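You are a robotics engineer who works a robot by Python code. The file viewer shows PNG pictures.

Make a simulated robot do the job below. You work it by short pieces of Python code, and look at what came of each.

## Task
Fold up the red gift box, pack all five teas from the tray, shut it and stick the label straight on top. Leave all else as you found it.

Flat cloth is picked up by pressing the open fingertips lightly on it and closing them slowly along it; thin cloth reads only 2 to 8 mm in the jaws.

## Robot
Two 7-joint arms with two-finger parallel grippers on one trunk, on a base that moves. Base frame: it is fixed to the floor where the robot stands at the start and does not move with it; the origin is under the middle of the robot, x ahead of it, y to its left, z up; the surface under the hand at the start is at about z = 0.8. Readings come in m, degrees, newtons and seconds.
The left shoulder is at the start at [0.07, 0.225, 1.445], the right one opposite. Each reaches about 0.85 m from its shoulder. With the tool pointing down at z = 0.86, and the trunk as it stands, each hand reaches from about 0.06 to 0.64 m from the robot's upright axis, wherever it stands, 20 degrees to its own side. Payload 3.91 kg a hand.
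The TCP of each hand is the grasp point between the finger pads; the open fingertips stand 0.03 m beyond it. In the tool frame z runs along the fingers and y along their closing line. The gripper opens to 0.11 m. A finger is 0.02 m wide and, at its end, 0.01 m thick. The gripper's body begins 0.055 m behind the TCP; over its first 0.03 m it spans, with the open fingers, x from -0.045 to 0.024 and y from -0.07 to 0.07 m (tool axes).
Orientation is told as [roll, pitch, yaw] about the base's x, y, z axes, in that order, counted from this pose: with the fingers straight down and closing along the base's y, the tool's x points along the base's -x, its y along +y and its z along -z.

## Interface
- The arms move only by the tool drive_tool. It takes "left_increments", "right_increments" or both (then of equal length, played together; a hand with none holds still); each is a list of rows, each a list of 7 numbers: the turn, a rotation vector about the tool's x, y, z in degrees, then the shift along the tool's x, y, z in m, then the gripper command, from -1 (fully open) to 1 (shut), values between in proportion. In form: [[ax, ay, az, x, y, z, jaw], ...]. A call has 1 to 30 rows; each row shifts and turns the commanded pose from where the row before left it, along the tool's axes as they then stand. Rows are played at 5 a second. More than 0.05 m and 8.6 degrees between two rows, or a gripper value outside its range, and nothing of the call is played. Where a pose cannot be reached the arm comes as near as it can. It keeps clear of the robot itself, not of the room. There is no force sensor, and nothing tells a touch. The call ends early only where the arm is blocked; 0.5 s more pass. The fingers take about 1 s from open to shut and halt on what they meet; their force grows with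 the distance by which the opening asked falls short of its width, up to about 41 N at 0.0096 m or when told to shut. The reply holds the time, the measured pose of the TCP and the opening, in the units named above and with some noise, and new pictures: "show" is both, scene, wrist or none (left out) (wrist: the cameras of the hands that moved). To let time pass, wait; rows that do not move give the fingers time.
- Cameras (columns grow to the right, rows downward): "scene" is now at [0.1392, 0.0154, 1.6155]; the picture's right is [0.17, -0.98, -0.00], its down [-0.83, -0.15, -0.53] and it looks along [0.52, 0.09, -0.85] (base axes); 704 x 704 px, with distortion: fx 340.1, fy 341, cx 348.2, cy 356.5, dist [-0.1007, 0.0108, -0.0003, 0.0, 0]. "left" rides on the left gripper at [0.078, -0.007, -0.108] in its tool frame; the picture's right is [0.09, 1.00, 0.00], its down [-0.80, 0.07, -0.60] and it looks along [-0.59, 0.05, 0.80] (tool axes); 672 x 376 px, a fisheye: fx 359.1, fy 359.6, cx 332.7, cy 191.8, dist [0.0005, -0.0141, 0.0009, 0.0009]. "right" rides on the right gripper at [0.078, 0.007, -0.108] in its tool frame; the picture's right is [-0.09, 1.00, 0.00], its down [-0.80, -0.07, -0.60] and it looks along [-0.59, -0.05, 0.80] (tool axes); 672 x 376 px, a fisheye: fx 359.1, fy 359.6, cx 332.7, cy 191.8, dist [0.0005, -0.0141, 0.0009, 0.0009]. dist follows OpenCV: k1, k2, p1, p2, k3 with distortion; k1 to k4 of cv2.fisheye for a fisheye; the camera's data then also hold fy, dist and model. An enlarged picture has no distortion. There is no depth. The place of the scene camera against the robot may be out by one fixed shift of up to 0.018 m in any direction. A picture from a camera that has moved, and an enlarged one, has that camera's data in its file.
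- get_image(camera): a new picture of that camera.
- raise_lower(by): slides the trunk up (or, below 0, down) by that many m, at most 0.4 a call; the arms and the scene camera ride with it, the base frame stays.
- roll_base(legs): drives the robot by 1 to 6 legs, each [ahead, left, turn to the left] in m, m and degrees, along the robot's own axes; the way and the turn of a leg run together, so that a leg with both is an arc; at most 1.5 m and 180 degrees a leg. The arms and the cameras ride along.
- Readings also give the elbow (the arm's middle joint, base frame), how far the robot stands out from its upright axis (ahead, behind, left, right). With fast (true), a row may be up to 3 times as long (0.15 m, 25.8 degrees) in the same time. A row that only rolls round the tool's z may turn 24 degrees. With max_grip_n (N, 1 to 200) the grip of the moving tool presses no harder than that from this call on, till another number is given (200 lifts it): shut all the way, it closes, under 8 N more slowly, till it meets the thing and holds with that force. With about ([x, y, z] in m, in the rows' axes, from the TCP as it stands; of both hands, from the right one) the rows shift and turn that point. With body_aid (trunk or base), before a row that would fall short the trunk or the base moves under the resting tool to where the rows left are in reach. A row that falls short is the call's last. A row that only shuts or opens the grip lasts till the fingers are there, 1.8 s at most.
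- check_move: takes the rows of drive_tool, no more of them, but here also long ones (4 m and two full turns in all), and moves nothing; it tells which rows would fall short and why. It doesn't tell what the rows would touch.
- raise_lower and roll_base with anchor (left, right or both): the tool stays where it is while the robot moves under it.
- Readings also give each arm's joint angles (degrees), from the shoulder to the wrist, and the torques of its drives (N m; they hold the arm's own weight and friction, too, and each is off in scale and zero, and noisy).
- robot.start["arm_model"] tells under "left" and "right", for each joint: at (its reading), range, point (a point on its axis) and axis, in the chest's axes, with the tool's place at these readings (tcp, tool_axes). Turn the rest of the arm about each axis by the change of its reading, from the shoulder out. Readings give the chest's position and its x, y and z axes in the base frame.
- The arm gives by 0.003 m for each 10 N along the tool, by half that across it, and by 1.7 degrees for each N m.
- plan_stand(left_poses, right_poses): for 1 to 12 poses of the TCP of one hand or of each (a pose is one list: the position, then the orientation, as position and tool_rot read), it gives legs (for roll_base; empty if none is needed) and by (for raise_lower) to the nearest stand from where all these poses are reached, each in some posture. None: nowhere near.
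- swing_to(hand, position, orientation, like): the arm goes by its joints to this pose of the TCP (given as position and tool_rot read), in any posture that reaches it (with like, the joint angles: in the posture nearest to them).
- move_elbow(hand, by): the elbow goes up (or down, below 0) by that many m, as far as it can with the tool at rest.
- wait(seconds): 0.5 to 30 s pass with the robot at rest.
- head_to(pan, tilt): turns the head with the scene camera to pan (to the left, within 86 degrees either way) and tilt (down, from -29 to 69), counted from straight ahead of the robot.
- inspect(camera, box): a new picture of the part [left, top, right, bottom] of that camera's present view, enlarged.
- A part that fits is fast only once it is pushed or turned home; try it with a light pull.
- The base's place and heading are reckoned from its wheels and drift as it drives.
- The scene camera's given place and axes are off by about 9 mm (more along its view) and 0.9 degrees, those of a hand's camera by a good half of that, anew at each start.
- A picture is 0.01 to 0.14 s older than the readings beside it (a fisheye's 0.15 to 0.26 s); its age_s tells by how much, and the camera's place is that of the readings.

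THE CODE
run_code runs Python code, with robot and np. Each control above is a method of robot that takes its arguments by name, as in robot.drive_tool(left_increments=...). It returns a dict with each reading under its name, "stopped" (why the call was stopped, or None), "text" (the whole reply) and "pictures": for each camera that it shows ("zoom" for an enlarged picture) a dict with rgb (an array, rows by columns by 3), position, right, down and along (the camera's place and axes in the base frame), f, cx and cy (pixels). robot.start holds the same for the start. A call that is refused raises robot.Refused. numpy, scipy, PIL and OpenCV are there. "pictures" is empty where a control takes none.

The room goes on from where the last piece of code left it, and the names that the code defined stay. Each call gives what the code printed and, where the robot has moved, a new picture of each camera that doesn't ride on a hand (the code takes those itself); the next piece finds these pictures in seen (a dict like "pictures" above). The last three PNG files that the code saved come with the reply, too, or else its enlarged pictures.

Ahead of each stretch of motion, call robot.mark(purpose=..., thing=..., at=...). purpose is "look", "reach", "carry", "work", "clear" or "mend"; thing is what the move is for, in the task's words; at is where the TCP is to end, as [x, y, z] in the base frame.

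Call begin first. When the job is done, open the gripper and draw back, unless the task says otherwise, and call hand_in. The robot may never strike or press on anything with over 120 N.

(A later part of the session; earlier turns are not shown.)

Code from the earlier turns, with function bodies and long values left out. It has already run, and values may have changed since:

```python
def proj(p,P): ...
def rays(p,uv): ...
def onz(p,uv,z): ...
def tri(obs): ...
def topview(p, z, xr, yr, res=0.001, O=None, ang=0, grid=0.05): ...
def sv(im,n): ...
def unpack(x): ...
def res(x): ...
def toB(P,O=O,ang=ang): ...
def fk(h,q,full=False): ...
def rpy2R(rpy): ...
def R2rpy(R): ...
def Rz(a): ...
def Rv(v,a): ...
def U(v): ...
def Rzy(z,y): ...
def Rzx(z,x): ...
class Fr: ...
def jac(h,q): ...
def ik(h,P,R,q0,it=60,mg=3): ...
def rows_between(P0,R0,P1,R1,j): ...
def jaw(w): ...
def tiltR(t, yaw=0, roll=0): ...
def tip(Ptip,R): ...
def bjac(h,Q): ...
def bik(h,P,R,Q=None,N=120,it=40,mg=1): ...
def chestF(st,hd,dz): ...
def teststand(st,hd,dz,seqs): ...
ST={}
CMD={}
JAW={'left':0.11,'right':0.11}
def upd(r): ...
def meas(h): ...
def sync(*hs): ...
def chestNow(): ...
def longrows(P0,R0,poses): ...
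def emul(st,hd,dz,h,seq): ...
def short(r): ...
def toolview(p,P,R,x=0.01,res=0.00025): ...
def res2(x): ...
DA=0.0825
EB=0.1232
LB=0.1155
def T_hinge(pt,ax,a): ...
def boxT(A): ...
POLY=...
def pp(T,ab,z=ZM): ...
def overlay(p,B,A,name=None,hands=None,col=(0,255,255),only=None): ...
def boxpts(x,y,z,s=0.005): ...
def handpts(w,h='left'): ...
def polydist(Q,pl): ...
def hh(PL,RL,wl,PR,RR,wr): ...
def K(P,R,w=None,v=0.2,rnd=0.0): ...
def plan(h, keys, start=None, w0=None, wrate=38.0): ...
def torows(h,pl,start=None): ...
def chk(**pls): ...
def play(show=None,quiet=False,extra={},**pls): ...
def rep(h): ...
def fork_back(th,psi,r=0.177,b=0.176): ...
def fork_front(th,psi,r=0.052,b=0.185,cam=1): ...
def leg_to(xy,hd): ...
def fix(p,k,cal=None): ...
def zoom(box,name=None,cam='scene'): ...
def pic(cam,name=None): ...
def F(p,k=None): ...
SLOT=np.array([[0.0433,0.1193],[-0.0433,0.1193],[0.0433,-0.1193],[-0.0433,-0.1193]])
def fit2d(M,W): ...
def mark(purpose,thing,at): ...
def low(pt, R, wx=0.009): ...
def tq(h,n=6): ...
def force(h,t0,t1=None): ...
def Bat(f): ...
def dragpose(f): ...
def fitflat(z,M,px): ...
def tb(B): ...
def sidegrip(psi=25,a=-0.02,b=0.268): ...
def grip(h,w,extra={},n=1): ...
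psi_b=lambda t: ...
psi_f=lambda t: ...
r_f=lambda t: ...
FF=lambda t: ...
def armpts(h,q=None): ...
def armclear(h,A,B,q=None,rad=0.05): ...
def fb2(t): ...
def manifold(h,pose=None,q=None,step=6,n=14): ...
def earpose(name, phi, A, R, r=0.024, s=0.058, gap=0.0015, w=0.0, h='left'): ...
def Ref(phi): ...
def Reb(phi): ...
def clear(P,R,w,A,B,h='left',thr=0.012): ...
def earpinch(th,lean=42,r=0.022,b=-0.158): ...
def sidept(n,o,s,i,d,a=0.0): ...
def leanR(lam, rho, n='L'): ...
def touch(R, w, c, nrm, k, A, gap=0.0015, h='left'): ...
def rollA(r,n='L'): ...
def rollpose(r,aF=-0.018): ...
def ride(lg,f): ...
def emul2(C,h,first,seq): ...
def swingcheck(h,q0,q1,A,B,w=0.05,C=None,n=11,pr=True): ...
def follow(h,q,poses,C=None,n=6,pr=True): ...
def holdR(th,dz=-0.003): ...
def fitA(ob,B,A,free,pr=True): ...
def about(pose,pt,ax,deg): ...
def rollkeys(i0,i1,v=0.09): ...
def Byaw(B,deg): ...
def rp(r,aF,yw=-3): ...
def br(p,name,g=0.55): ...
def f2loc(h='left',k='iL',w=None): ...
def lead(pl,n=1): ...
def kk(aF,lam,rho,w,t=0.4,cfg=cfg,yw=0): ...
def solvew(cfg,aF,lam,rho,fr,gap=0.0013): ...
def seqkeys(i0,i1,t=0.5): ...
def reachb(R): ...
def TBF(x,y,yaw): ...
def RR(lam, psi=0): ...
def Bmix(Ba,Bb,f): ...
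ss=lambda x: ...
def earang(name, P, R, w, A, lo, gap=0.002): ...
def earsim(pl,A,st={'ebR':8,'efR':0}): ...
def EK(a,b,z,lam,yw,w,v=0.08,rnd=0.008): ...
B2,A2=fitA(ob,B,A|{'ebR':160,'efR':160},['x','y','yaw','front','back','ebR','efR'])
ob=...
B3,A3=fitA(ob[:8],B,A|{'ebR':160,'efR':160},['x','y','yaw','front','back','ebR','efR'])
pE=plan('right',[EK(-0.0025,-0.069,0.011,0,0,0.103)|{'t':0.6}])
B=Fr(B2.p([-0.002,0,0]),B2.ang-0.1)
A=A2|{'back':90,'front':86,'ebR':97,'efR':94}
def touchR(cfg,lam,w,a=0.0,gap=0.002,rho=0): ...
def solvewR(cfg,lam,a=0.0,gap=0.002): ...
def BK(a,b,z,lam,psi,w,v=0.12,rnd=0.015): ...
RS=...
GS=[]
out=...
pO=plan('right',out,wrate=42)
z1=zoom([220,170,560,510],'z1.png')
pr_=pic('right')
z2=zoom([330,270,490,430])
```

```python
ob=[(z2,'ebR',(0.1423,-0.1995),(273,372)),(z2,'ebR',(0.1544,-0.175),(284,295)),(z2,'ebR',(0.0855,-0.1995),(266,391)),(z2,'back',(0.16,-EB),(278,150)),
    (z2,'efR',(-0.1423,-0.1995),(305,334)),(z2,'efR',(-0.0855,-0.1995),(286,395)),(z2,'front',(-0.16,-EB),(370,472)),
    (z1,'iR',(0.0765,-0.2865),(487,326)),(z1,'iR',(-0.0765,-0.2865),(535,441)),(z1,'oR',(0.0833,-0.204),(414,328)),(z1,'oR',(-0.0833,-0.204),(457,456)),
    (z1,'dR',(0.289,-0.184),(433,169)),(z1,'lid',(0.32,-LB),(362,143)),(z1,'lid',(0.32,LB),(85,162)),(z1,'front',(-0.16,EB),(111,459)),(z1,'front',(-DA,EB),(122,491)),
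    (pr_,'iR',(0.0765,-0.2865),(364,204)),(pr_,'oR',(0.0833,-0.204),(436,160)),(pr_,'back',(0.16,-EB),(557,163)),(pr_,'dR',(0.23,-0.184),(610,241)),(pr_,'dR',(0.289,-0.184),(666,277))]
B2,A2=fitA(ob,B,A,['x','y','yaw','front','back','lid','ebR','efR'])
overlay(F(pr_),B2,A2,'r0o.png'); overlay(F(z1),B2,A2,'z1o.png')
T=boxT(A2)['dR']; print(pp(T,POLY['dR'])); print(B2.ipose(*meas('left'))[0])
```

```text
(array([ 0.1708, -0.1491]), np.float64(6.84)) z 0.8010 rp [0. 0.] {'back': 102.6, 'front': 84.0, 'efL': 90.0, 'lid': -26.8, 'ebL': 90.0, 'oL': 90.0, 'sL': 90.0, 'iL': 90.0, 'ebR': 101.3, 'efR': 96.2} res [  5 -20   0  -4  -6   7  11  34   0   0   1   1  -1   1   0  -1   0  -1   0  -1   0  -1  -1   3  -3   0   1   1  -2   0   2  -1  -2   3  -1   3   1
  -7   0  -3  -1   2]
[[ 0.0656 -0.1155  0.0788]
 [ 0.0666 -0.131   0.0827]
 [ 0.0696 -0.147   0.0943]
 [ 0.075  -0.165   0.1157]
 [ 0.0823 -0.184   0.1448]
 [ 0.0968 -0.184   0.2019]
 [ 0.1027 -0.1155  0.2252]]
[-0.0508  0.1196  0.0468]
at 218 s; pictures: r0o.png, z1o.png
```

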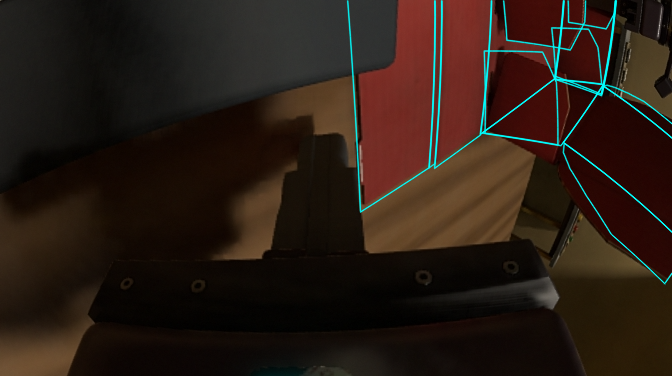

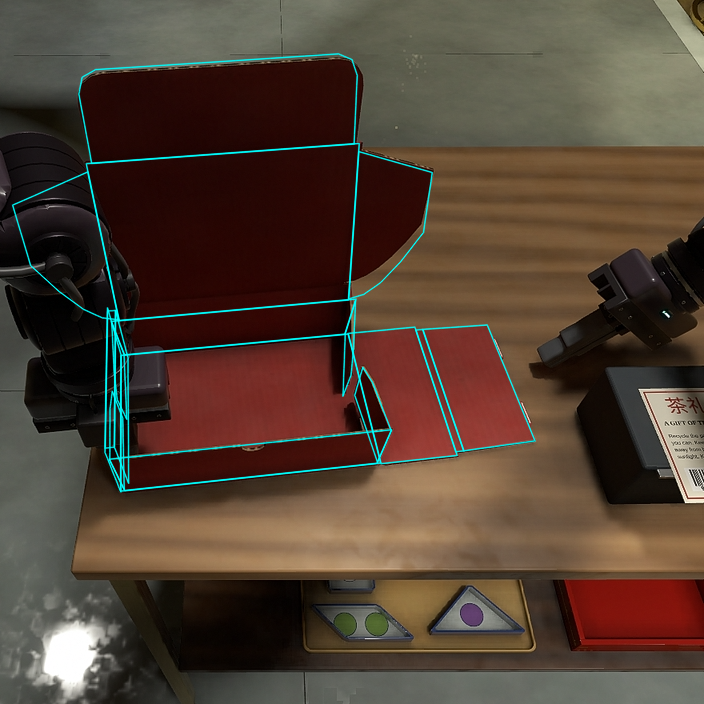

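```python
ob[0]=(z2,'ebR',(0.1423,-0.1995),(284,295)); ob[1]=(z2,'ebR',(0.1544,-0.175),(282,195)); ob[2]=(z2,'ebR',(0.0855,-0.1995),(273,372))
B2,A2=fitA(ob,B,A,['x','y','yaw','front','back','lid','ebR','efR'])
overlay(F(pr_),B2,A2,'r0o.png'); overlay(F(z1),B2,A2,'z1o.png')
T=boxT(A2)['dR']; print(pp(T,POLY['dR'])); print(B2.ipose(*meas('left'))[0])
B3,A3=fitA(ob[-5:],B2,A2,['x','y','back'])
```

```text
(array([ 0.1703, -0.149 ]), np.float64(6.89)) z 0.8010 rp [0. 0.] {'back': 85.6, 'front': 84.3, 'efL': 90.0, 'lid': 1.6, 'ebL': 90.0, 'oL': 90.0, 'sL': 90.0, 'iL': 90.0, 'ebR': 99.0, 'efR': 96.0} res [ 0 -3  2 38 -1  2  1 -4  0  0  1  2 -2  1  0 -1 -1  0  0 -1  0 -1  0  0 -1  0 -2  1 -2  0  2  0 -1  3 -1  3 -1  2  0  2  2  3]
[[ 0.0886 -0.1155  0.0805]
 [ 0.0888 -0.131   0.0845]
 [ 0.0894 -0.147   0.0965]
 [ 0.0904 -0.165   0.1185]
 [ 0.0919 -0.184   0.1484]
 [ 0.0947 -0.184   0.2074]
 [ 0.0959 -0.1155  0.2313]]
[-0.0502  0.1194  0.0468]
(array([ 0.1656, -0.1454]), np.float64(6.89)) z 0.8010 rp [0. 0.] {'back': 84.2, 'front': 84.3, 'efL': 90.0, 'lid': 1.6, 'ebL': 90.0, 'oL': 90.0, 'sL': 90.0, 'iL': 90.0, 'ebR': 99.0, 'efR': 96.0} res [ 0 -1  1  0  0  0  1  0  2  1]
at 218 s; pictures: r0o.png, z1o.png
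```

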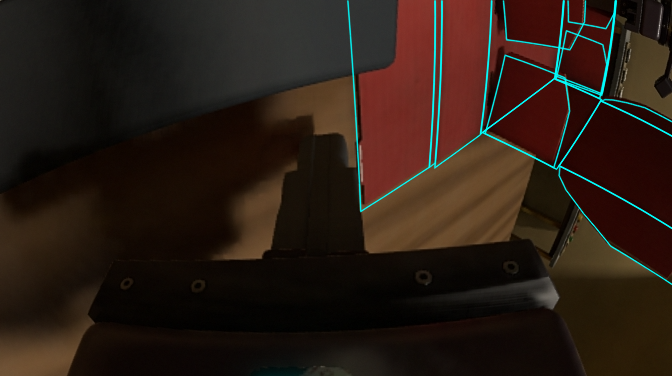

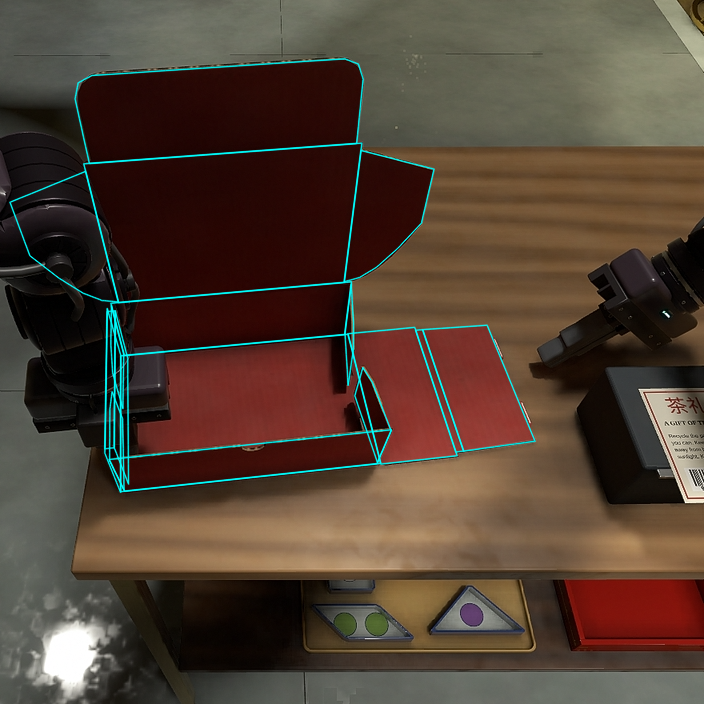

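```python
B=Fr(B2.p([-0.002,0.0015,0]),B2.ang); A=A2
L0=CMD['left']; TILT=8.5
def Ltilt(t): return about(L0,B.p([0,0.125,0]),B.R[:,0],-t)
pL=[(*Ltilt(TILT*ss(f)),JAW['left']) for f in np.arange(1,6)/5]
mark('work','red gift box, tip it to get under the right side',pL[-1][0])
r=play(left=pL)
z1=zoom([220,170,560,510],'z1.png'); pr_=pic('right'); br(pr_,'r0.png',0.6)
Bt=Fr(about((B.o,B.R),B.p([0,0.125,0]),B.R[:,0],-TILT)[0],R=Rv(B.R[:,0],-TILT)@B.R); overlay(F(z1),Bt,A,'z1o.png'); overlay(F(pr_),Bt,A,'r0o.png')
```

```text
left err mm [0.9 1.  2. ] deg [0.1 0.2 0.3] w 0.0089 q [95.9, 37.9, -115.9, 103.4, -59.4, 2.4, -20.7] tq [19.55, -0.35, 6.31, 0.22, 0.45, 0.14, -0.05] elb [-0.047  0.236  0.422]
at 220 s; pictures: scene, r0.png, z1o.png, r0o.png
```

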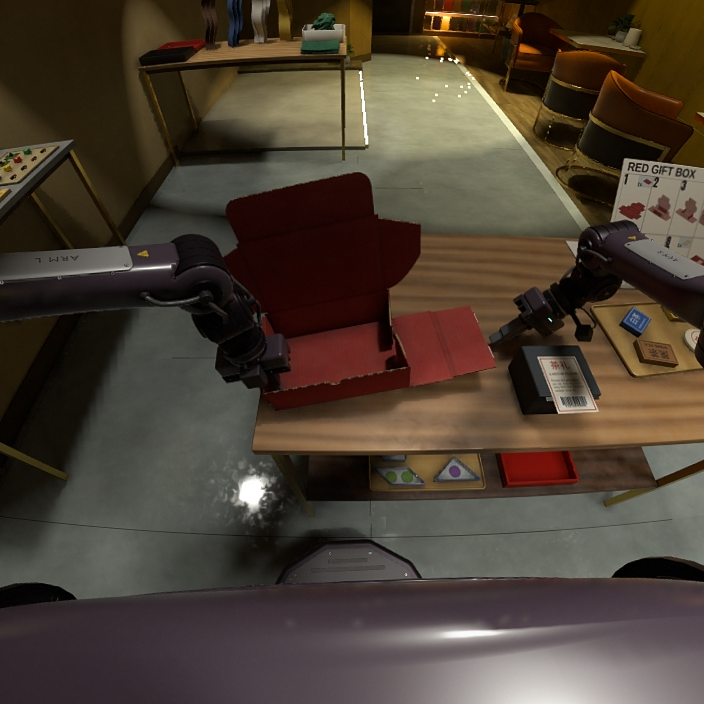

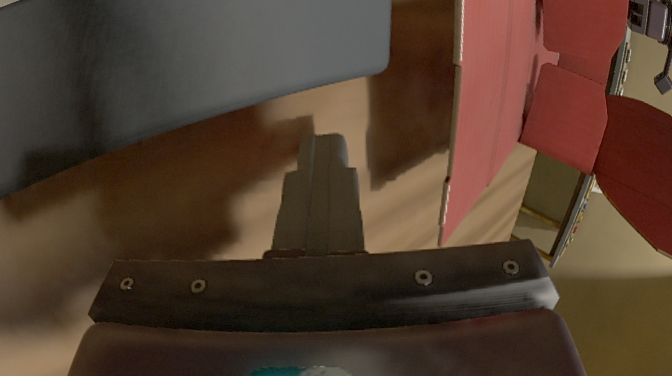

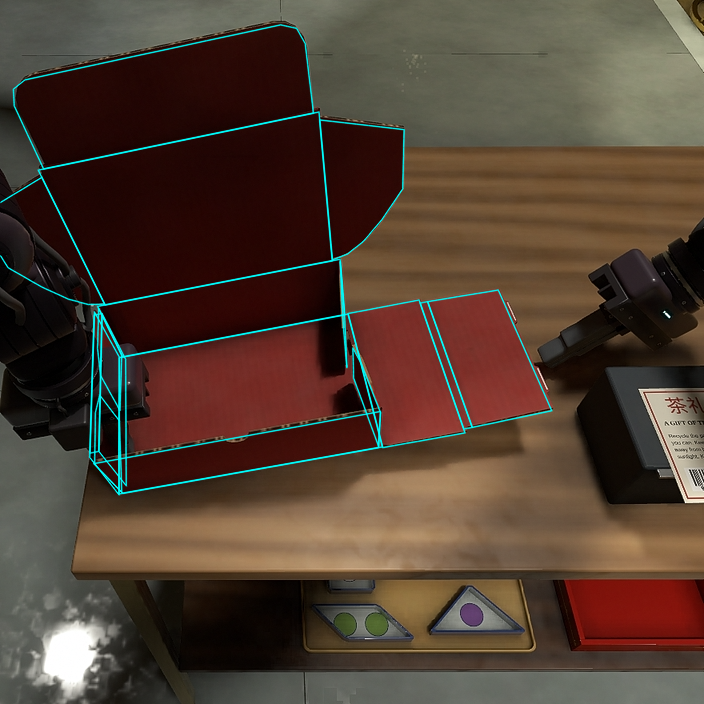

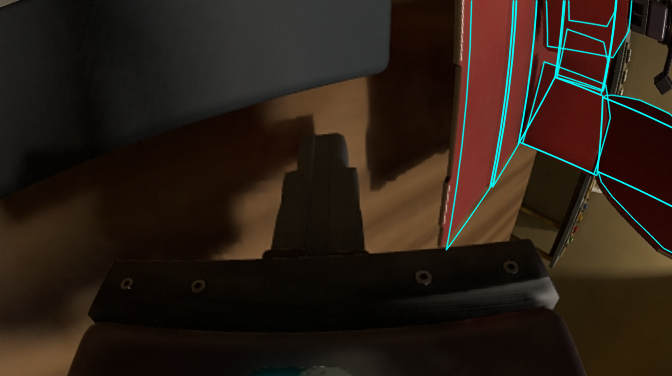

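```python
def Btilt(t): return Fr(about((B.o,B.R),B.p([0,0.125,0]),B.R[:,0],-t)[0],R=Rv(B.R[:,0],-t)@B.R)
# (row, tilt, o, s, i, lean, w, a)
TAB=np.array([(4,8.5,0,0,0,42,0,.008),(6,7,9,0,0,42,0,.006),(8,3.5,24,0,0,42,0,.004),(10,0.5,40,1,1,41,0,.002),(12,0,54,2,2,39,0,0),(14,0,67,3,3,36,0,0),(16,0,78,4,4,33,0,0),(19,0,89,5,5,30,0,0)])
pR=[];pL=[]
for n in range(4,20):
    t,o,s,i,l,w,a=[np.interp(n,TAB[:,0],TAB[:,k]) for k in range(1,8)]
    pR.append((*Btilt(t).pose(*touchR((o,s,i,.056),l+t,w,a)),w)); pL.append((*Ltilt(t),JAW['left']))
P0,R0=CMD['right']; pin=[(P0+(pR[0][0]-P0)*f+[0,0,-0.008*np.sin(np.pi*f)],R0,0) for f in (0.25,0.55,0.8)]
pR=pin+pR; pL=[pL[0]]*3+pL
for (P,R,w),n in zip(pR,range(1,20)): g=B.ipose(P,R); print(n,np.round(g[0]+0.03*g[1][:,2],3),{k:v for k,v in clear(*g,w,A,B,'right',0.02).items() if 'disp' in k or 'table' in k or 'dR' in k})
print(chk(left=pL,right=pR))
mark('work','right side wall of the red gift box',pR[-1][0]); t0=tq('right')
r=play(left=pL,right=pR)
z1=zoom([280,220,500,440]); br(z1,'z1.png',0.7); pr_=pic('right'); br(pr_,'r0.png',0.6); overlay(F(pr_),B,A|rollA((89,5,5),'R'),'r0o.png')
```

```text
1 [ 0.01  -0.311  0.013] {'fing:table': 6.4}
2 [ 0.009 -0.294  0.013] {'fing:table': 6.3}
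3 [ 0.008 -0.281  0.018] {'fing:table': 11.3}
4 [ 0.008 -0.27   0.024] {'fing:table': 17.4}
5 [ 0.007 -0.27   0.034] {'body:disp': 19.2}
6 [ 0.006 -0.269  0.041] {'body:disp': 19.1}
7 [ 0.005 -0.267  0.051] {'body:disp': 19.1}
8 [ 0.004 -0.262  0.059] {'body:disp': 18.8}
9 [ 0.003 -0.251  0.075] {}
10 [ 0.002 -0.24   0.085] {}
11 [ 0.001 -0.228  0.098] {}
12 [-0.    -0.214  0.108] {}
13 [-0.    -0.201  0.118] {}
14 [-0.    -0.186  0.126] {}
15 [-0.    -0.172  0.131] {}
16 [ 0.    -0.158  0.135] {}
17 [-0.    -0.149  0.136] {}
18 [ 0.    -0.139  0.137] {}
19 [-0.    -0.129  0.138] {}
every row is in reach
left err mm [ 1.5  0.4 -0.8] deg [0.  0.  0.7] w 0.0089 q [96.8, 29.6, -116.1, 100.2, -66.5, 1.7, -15.3] tq [20.01, -0.65, 5.92, -0.1, 0.24, -0.03, -0.18] elb [-0.024  0.198  0.425]
right err mm [ 3.2 -2.3  0.9] deg [0.2 0.3 0.1] w 0.0 q [88.8, 46.2, -88.1, 88.4, -71.5, 22.5, 131.3] tq [16.96, -0.8, 6.01, 0.59, 0.84, 0.66, 0.03] elb [-0.039 -0.588  0.401]
at 225 s; pictures: scene, z1.png, r0.png, r0o.png
```

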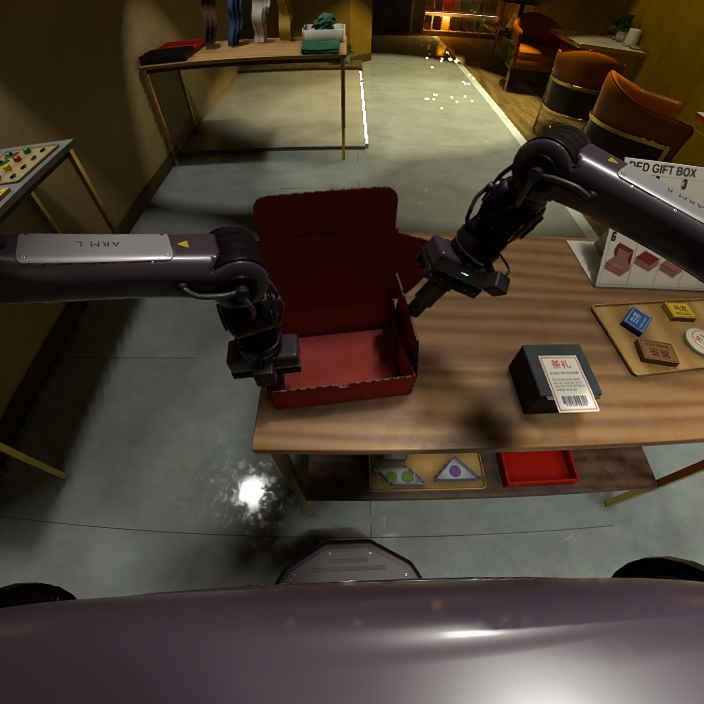

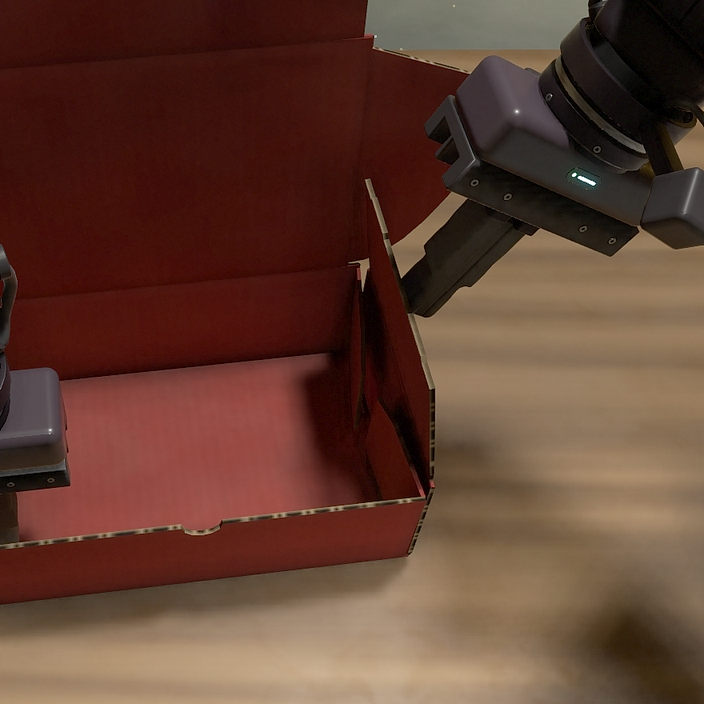

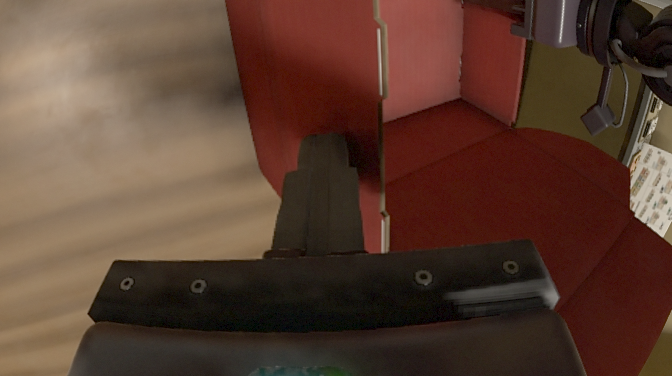

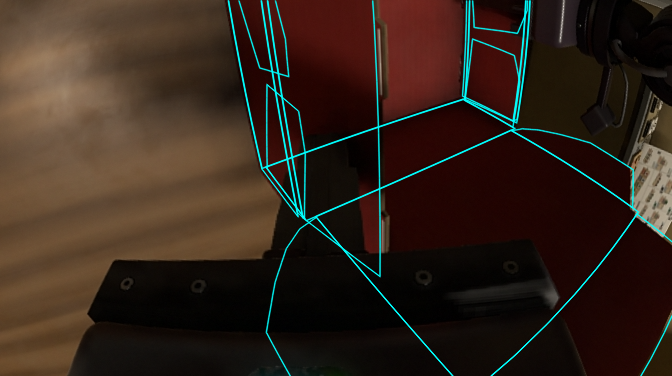

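```python
def rollrows(TAB,n0,n1,Bx=None):
    out=[]
    for n in range(n0,n1+1):
        o,s,i,d,l,w=[np.interp(n,TAB[:,0],TAB[:,k]) for k in range(1,7)]
        out.append((*(Bx or B).pose(*touchR((o,s,i,d),l,w,0.0)),w))
    return out
T2=np.array([(0,89,5,5,.056,30,0),(4,91,22,8,.056,27,0.022),(8,91,42,11,.056,24,0.046),(11,91,56,13,.055,22,0.064)])
pR=lead(rollrows(T2,1,11)); t0=tq('right')
r=play(right=pR); print(force('right',t0)); rep('left')
z1=zoom([280,220,500,440]); br(z1,'z1.png',0.7); pr_=pic('right'); br(pr_,'r0.png',0.6); overlay(F(z1),B,A|rollA((91,56,13),'R'),'z1o.png')
```

```text
right err mm [ 0.8 -1.2  0.9] deg [ 0.1 -0.  -0. ] w 0.0645 q [86.5, 38.8, -90.9, 87.5, -71.0, 13.0, 135.5] tq [15.96, 0.02, 4.95, 0.44, 0.14, 0.08, 0.0] elb [-0.013 -0.558  0.389]
[-1.1603 -1.6539 -1.766 ]
left err mm [ 1.2  0.  -1. ] deg [ 0.4 -0.2  0.4] w 0.0089 q [96.9, 29.2, -116.2, 100.0, -66.8, 1.6, -15.4] tq [20.46, 0.82, 5.69, -0.22, 0.09, 0.32, -0.14] elb [-0.024  0.192  0.426]
at 227 s; pictures: scene, z1.png, r0.png, z1o.png
```

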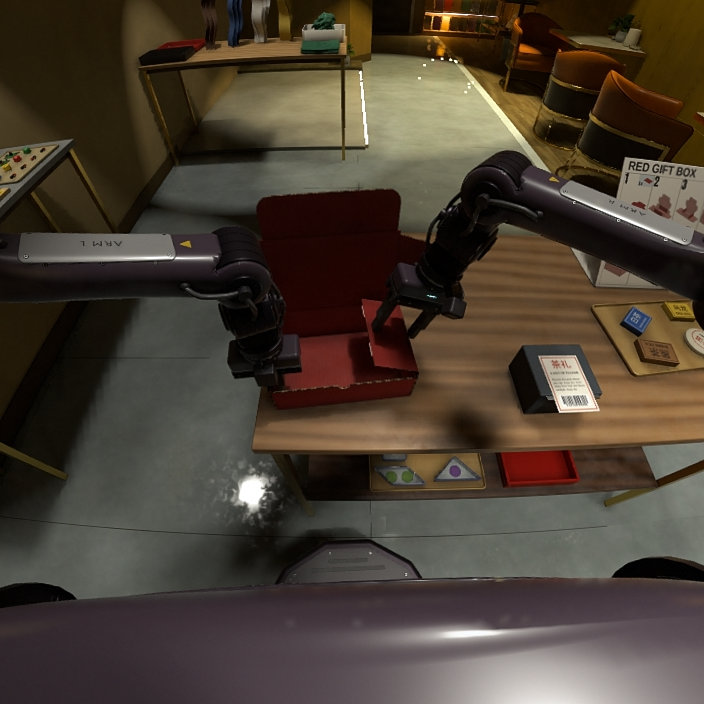

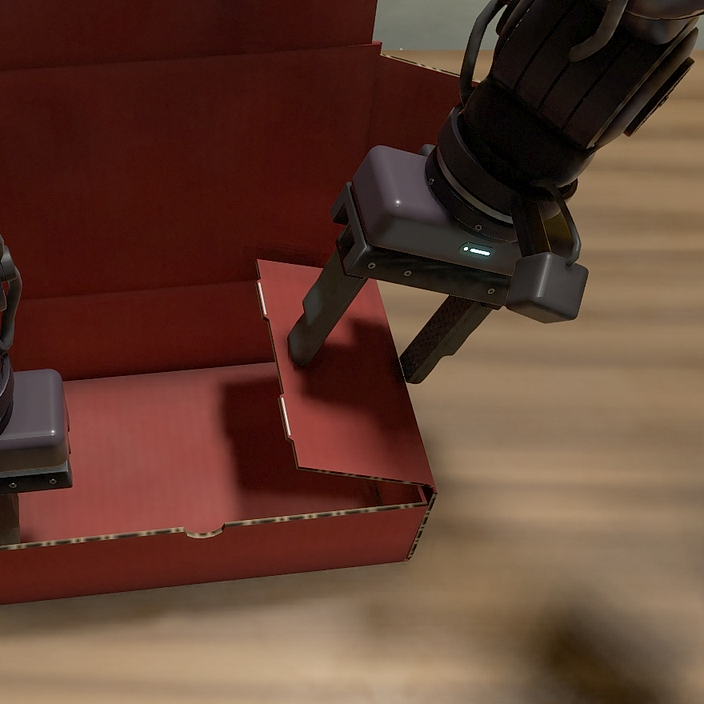

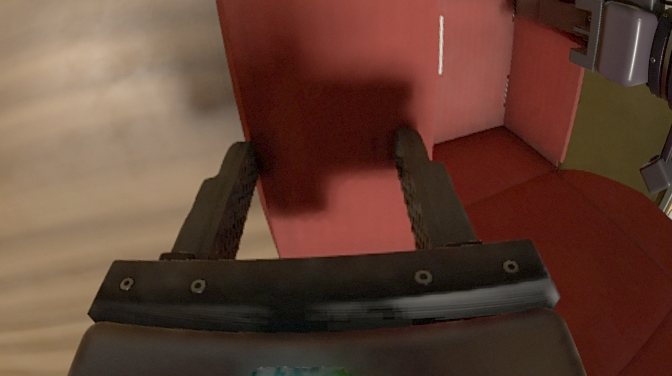

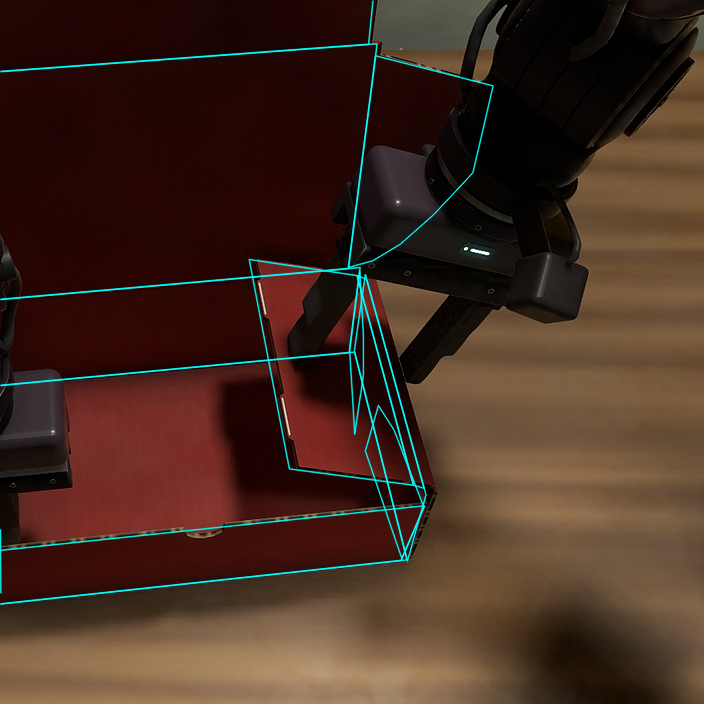

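```python
T3=np.array([(0,91,56,13,.055,22,0.064),(2,91,66,15,.054,19,0.063),(5,90,78,26,.053,15,0.060),(8,90,85,42,.053,10,0.053),(11,90,89,58,.054,5,0.041),(14,90,90,72,.055,1,0.029)])
pR=lead(rollrows(T3,1,14)); t0=tq('right')
r=play(right=pR[:7]); f=force('right',t0); print(f)
if np.linalg.norm(f)<14:
    r=play(right=pR[7:]); print(force('right',t0)); rep('left')
z1=zoom([280,220,500,440]); br(z1,'z1.png',0.7); pr_=pic('right'); br(pr_,'r0.png',0.6); overlay(F(pr_),B,A|rollA((90,90,72),'R'),'r0o.png')
```

```text
STOPPED stopped in row 7 (right hand): the arm was blocked; the commanded pose is now the measured one
clock: 229.3
left_position: [0.5852, 0.315, 0.8459]
left_tool_rot: [-0.4, 0.1, 167.9]
left_gripper_width: 0.0089
left_joint angles: [96.8, 29.0, -116.2, 99.5, -66.8, 1.7, -15.3]
left_joint torques: [20.33, -0.64, 5.58, 0.06, -0.2, 0.12, -0.12]
left_elbow: [0.5392, 0.5774, 1.225]
right_position: [0.5882, 0.0827, 0.9135]
right_tool_rot: [10.5, 0.1, -13.1]
right_gripper_width: 0.055
right_joint angles: [89.3, 30.5, -93.7, 83.7, -77.9, 6.6, 139.4]
right_joint torques: [13.38, 0.07, 4.03, 0.72, -0.38, 0.2, 0.11]
right_elbow: [0.3244, -0.1088, 1.1954]
right joints allow a turn about the tool's z of: [30.0, -330.0]
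trunk travel left (down, up): [-0.698, 0.242]
robot x, y, heading: [0.1124, 0.3334, -17.0]
stands out: [0.588, 0.265, 0.43, 0.429]
chest position: [0.1147, 0.3356, 1.2024]
chest axes: [[0.9552, -0.296, -0.0048], [0.296, 0.9552, -0.0002], [0.0046, -0.0012, 1.0]]
head pan, tilt: [-3.1, 54.9]
stopped in row 7 (right hand): the arm was blocked; the commanded pose is now the measured one
[-1.44    0.379  -3.7714]
right err mm [-1.4  1.5 -1.3] deg [ 0.1 -0.  -0. ] w 0.03 q [90.0, 24.4, -106.6, 81.7, -72.6, 2.8, 143.2] tq [15.99, -0.51, 5.05, 0.74, 0.62, 0.31, 0.1] elb [ 0.018 -0.492  0.4  ]
[ 0.4869  1.1357 -0.3397]
left err mm [ 1.8  0.9 -1.3] deg [ 0.6 -0.2  0.3] w 0.0089 q [96.3, 28.7, -116.6, 99.3, -66.4, 1.2, -15.7] tq [22.07, -0.78, 6.66, -0.26, 0.58, -0.08, 0.13] elb [-0.022  0.193  0.429]
at 231 s; pictures: scene, z1.png, r0.png, r0o.png
```

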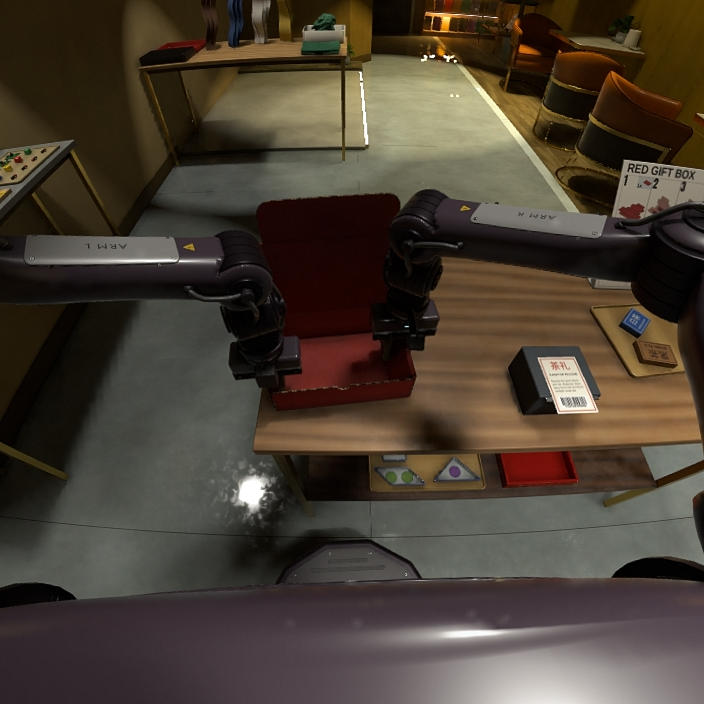

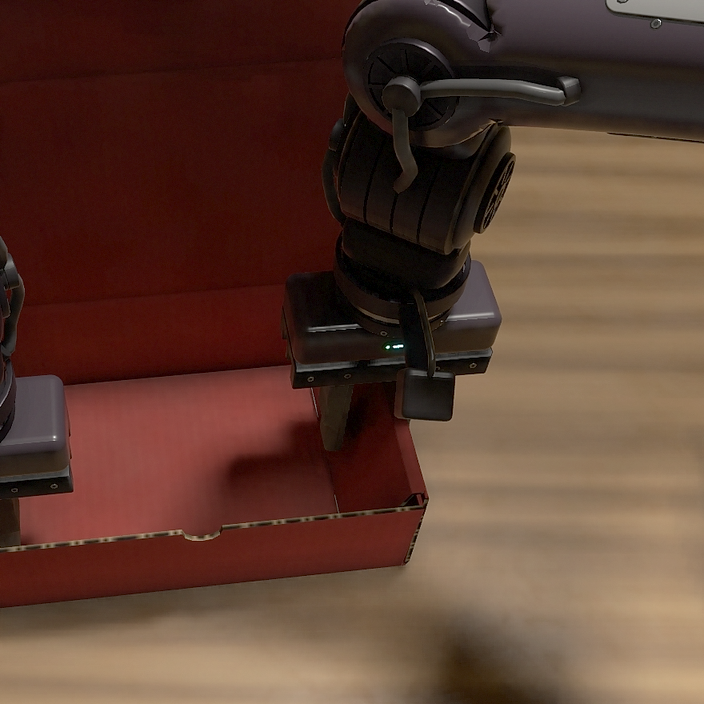

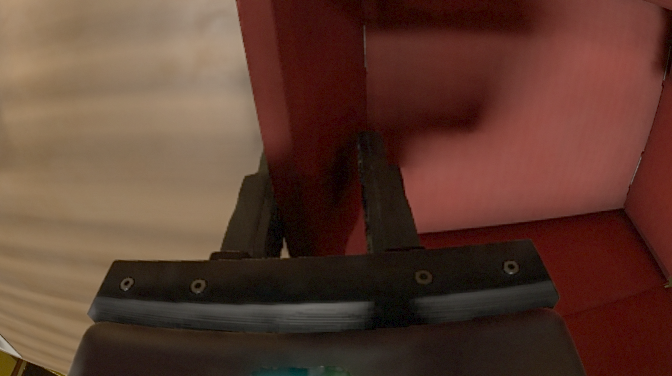

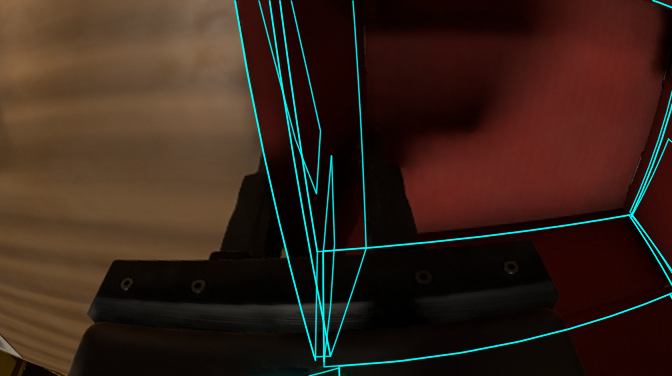

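```python
z2=zoom([385,350,435,400]); br(z2,'z2.png',0.55)
ob=[(z1,'front',(-0.16,-EB),(424,506)),(z1,'front',(-DA,-EB),(405,565)),(z1,'front',(-0.16,-0.011),(222,527)),(z1,'front',(-0.16,0.011),(182,531)),(z1,'oR',(-0.0833,-0.204),(428,498)),(z1,'iR',(-0.079,-0.212),(411,494))]
B2,A2=fitA(ob,B,A|rollA((90,90,70),'R'),['x','y','front','oR','sR']); print(B2.ipose(*meas('right')),B.ipose(*meas('right'))[0])
overlay(F(z2),B2,A2,'z2o.png')
z3=zoom([200,0,460,260],cam='right'); br(z3,'z3.png',0.5)
```

```text
(array([ 0.1677, -0.1485]), np.float64(6.89)) z 0.8010 rp [0. 0.] {'back': 85.6, 'front': 86.3, 'efL': 90.0, 'lid': 1.6, 'ebL': 90.0, 'oL': 90.0, 'sL': 90.0, 'iL': 90.0, 'ebR': 99.0, 'efR': 96.0, 'oR': 90.8, 'sR': 90.1, 'iR': 70.0} res [ 1  0 -3 -1  1  0  0  0  0  1  1  0]
(array([-0.0012, -0.113 ,  0.0536]), array([[-1.    ,  0.0005,  0.    ],
       [ 0.0005,  0.9998,  0.0192],
       [ 0.    ,  0.0192, -0.9998]])) [-0.0017 -0.1137  0.0536]
at 231 s; pictures: z2.png, z2o.png, z3.png
```

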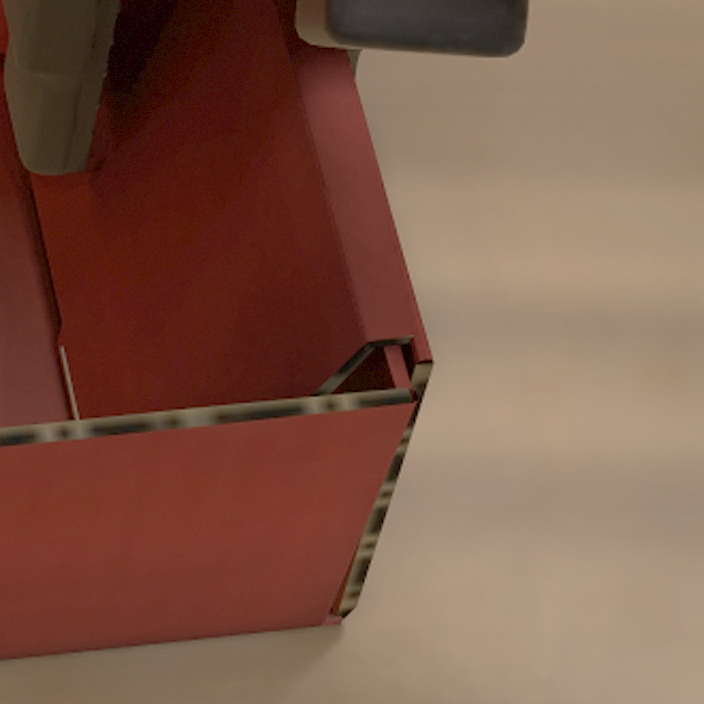

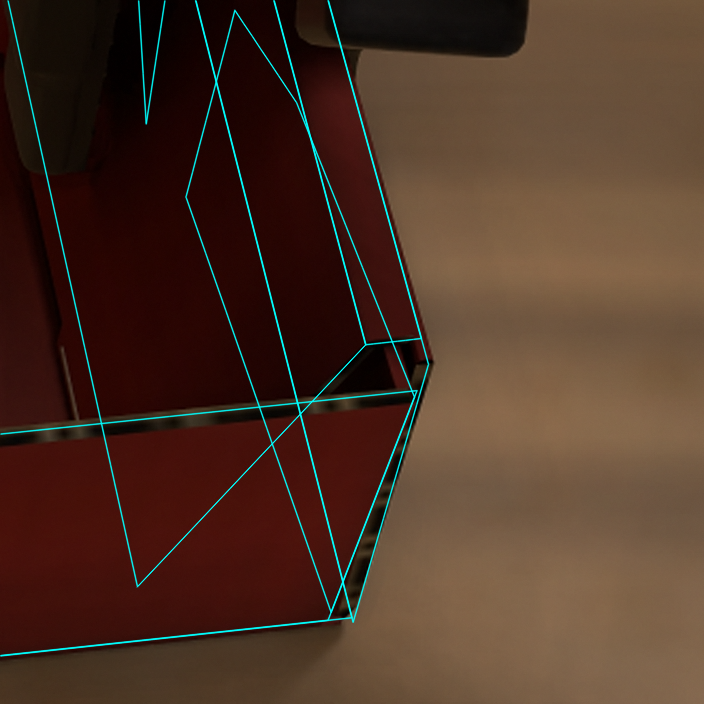

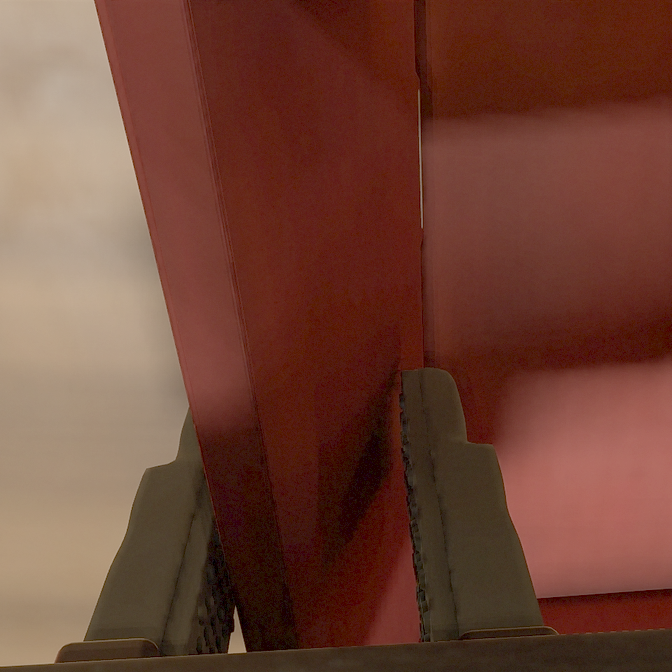

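```python
t0=tq('right'); Rp=RR(0,90)
pR=lead(plan('right',[K(*B.pose(np.array([0,-0.1232,0.056]),Rp),w=0.007)|{'t':1.4}]))
r=play(right=pR+[pR[-1]],extra={'max_grip_n':20}); print(force('right',t0)); rep('left')
if not r['stopped'] and ST['right_gripper_width']<0.0115:
    P,R=CMD['right']; t0=tq('right'); mark('work','right wall of the red gift box, tabs into their slots',P-[0,0,0.012])
    r=play(right=plan('right',[K(P-[0,0,0.012],R,v=0.012)])); print(force('right',t0))
pl_=pic('left'); br(pl_,'l1.png',0.6); uv=proj(F(pl_),B.p([[0.043,-0.119,0.003],[-0.043,-0.119,0.003]])); print(uv)
z2=zoom([360,320,430,390]); br(z2,'z2.png',0.5)
z3=zoom([200,0,460,260],cam='right'); br(z3,'z3.png',0.5)
```

```text
right err mm [-1.3  2.1 -1.7] deg [ 1.4 -0.3  0.1] w 0.0206 q [90.0, 25.7, -106.4, 82.3, -72.4, 2.8, 142.5] tq [16.47, 0.38, 4.15, -0.59, -1.1, -0.49, 0.04] elb [ 0.012 -0.497  0.396]
[-1.0121 -3.5788  0.9628]
left err mm [ 1.8 -0.9 -1.8] deg [ 0.2 -0.   0.2] w 0.0089 q [96.2, 28.8, -116.4, 99.1, -66.2, 1.5, -16.0] tq [20.89, 0.73, 5.32, -1.1, -0.51, -0.39, 0.13] elb [-0.022  0.192  0.427]
[[706.1166  73.9548]
 [662.6349 178.5465]]
at 233 s; pictures: scene, l1.png, z2.png, z3.png
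```

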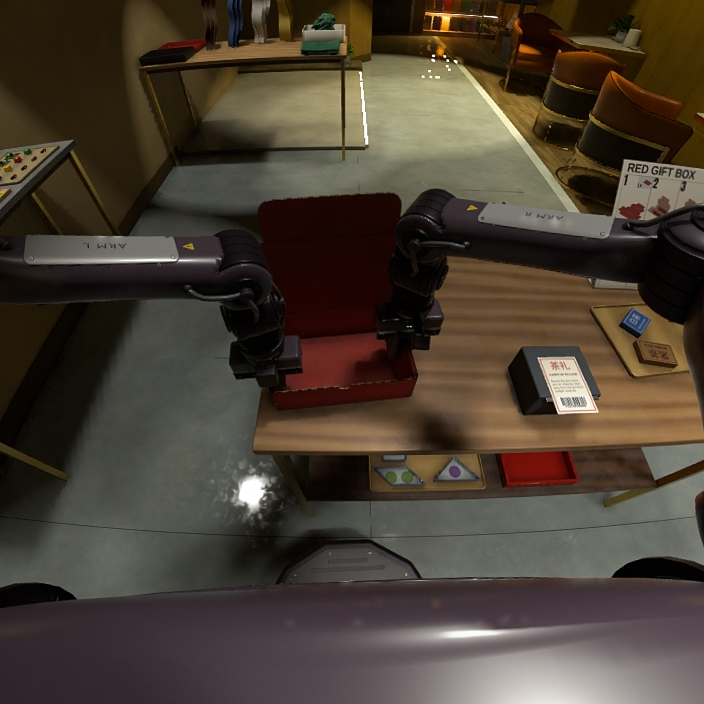

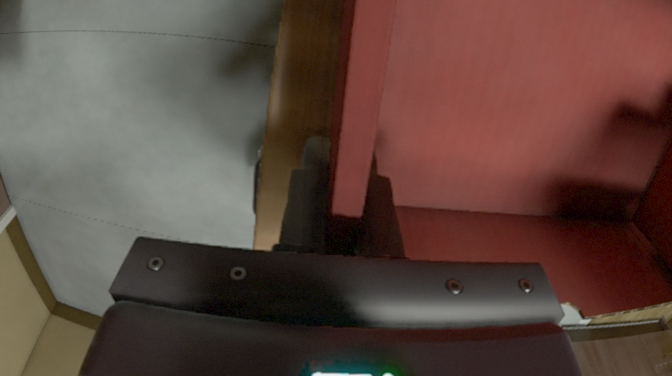

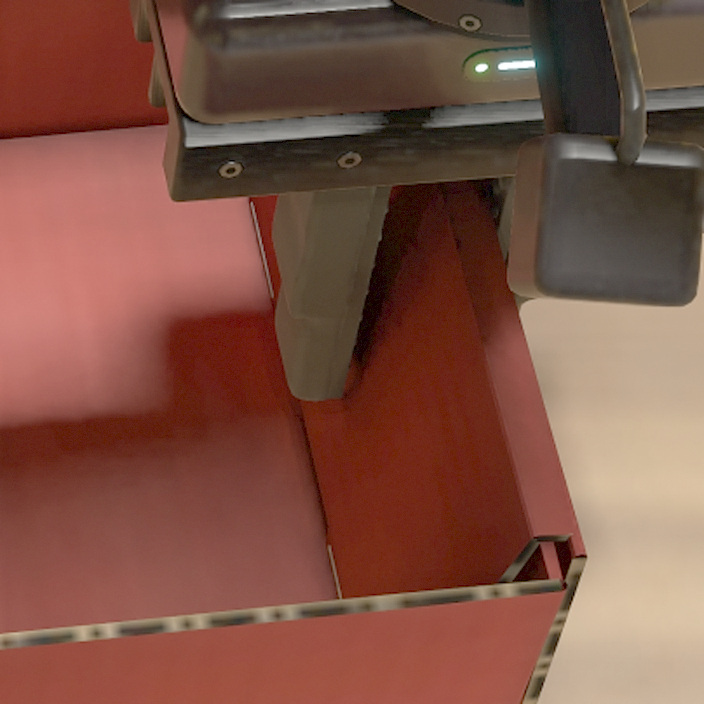

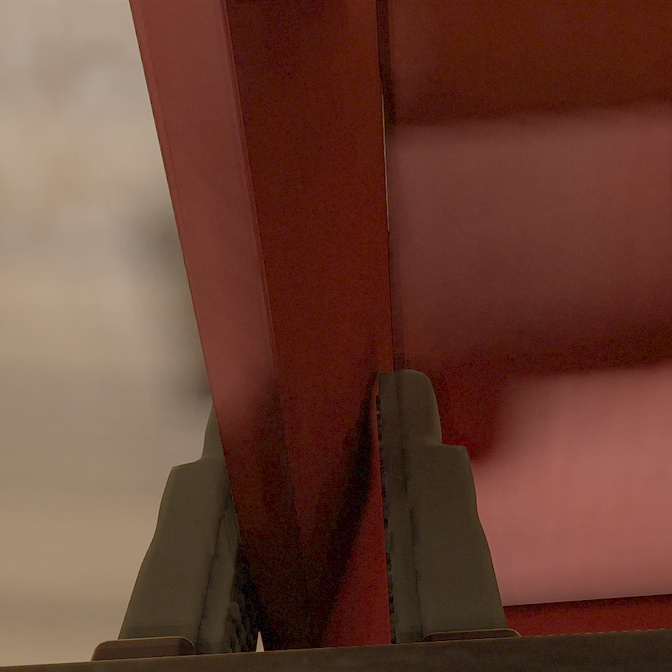

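```python
mark('mend','right inner wall of the red gift box',B.p([0,-0.1232,0.046]))
t0=tq('right')
keys=[K(*B.pose(np.array([0,-0.1165,0.053]),Rp),w=0.027)|{'t':0.6},K(*B.pose(np.array([0,-0.1150,0.0395]),Rp),w=0.029)|{'t':0.8},K(*B.pose(np.array([0,-0.1232,0.046]),Rp),w=0.007)|{'t':1.4}]
pR=lead(plan('right',keys,w0=0.0206))
r=play(right=pR+[pR[-1]],extra={'max_grip_n':25}); print(force('right',t0)); rep('left')
z2=zoom([360,320,430,390]); br(z2,'z2.png',0.5)
z3=zoom([200,0,460,260],cam='right'); br(z3,'z3.png',0.5)
```

```text
right err mm [-2.5 -2.4 -3.3] deg [ 0.5 -0.1 -0.1] w 0.0101 q [88.8, 25.1, -106.8, 81.2, -72.1, 1.6, 142.1] tq [17.36, -2.14, 6.07, 1.35, 0.56, 0.61, 0.1] elb [ 0.014 -0.495  0.395]
[0.3429 5.8413 2.5302]
left err mm [ 2.  -0.5 -0.8] deg [ 0.4 -0.1  0.3] w 0.0089 q [96.3, 29.0, -116.4, 99.3, -66.3, 1.5, -15.8] tq [21.04, -0.99, 6.4, -0.28, 0.67, -0.13, 0.03] elb [-0.023  0.191  0.429]
at 237 s; pictures: scene, z2.png, z3.png
```

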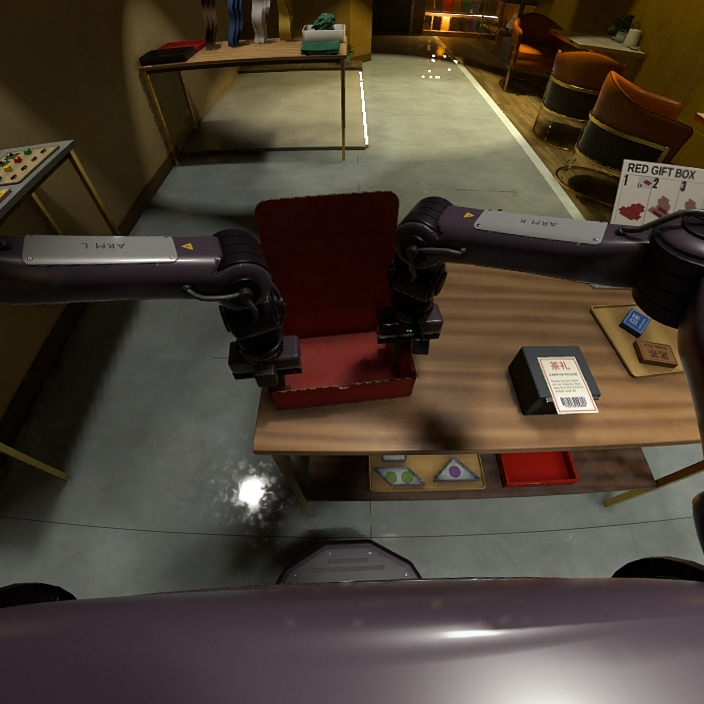

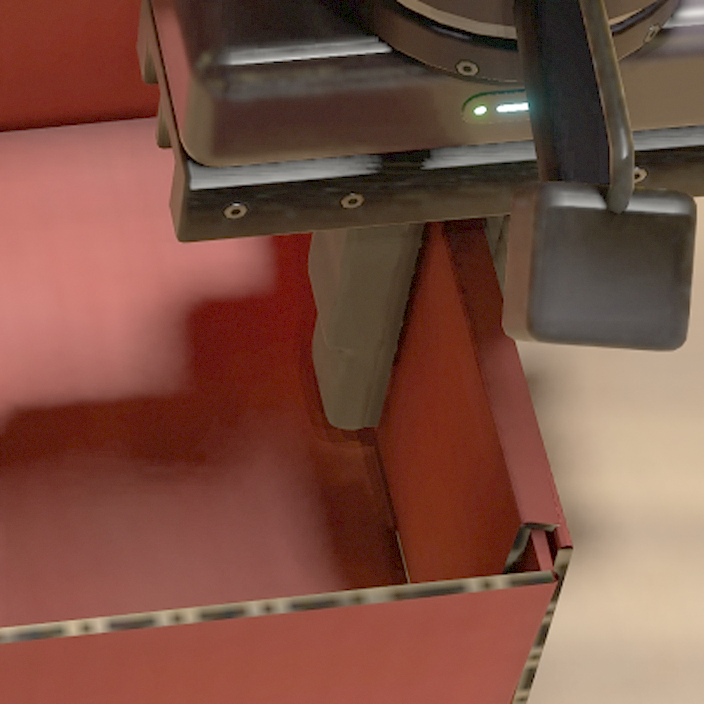

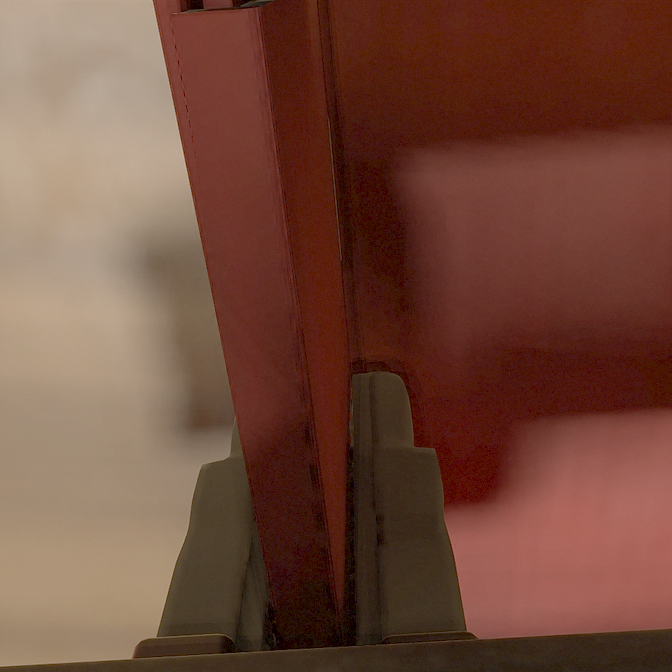

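```python
P,R=CMD['right']; mark('work','right wall of the red gift box, tabs into their slots',P-[0,0,0.013]); t0=tq('right')
r=play(right=[(P-[0,0,0.002],R,0.0),(P-[0,0,0.004],R,0.0),(P-[0,0,0.005],R,0.0),(P-[0,0,0.005],R,0.0)],extra={'max_grip_n':35})
r=play(right=plan('right',[K(P-[0,0,0.013],R,v=0.008)]),extra={'max_grip_n':10}); print(force('right',t0), B.ipose(*meas('right'))[0])
z2=zoom([360,320,430,390]); br(z2,'z2.png',0.5)
z3=zoom([200,0,460,260],cam='right'); br(z3,'z3.png',0.5)
```

```text
right err mm [-2.4 -2.1 -2.4] deg [ 0.3 -0.2 -0. ] w 0.0087 q [88.4, 24.9, -107.0, 80.8, -71.9, 1.2, 141.9] tq [15.31, -1.56, 5.02, 1.44, 0.6, 0.63, 0.09] elb [ 0.016 -0.497  0.391]
right err mm [-2.6 -2.   5.2] deg [ 0.1 -0.2  0.1] w 0.0095 q [88.1, 24.5, -107.0, 80.2, -71.7, 1.0, 141.5] tq [10.4, -2.71, 3.31, 0.9, 1.33, 0.67, 0.13] elb [ 0.017 -0.491  0.39 ]
[  3.735    1.6254 -16.8582] [-0.0021 -0.1257  0.0382]
at 239 s; pictures: scene, z2.png, z3.png
```

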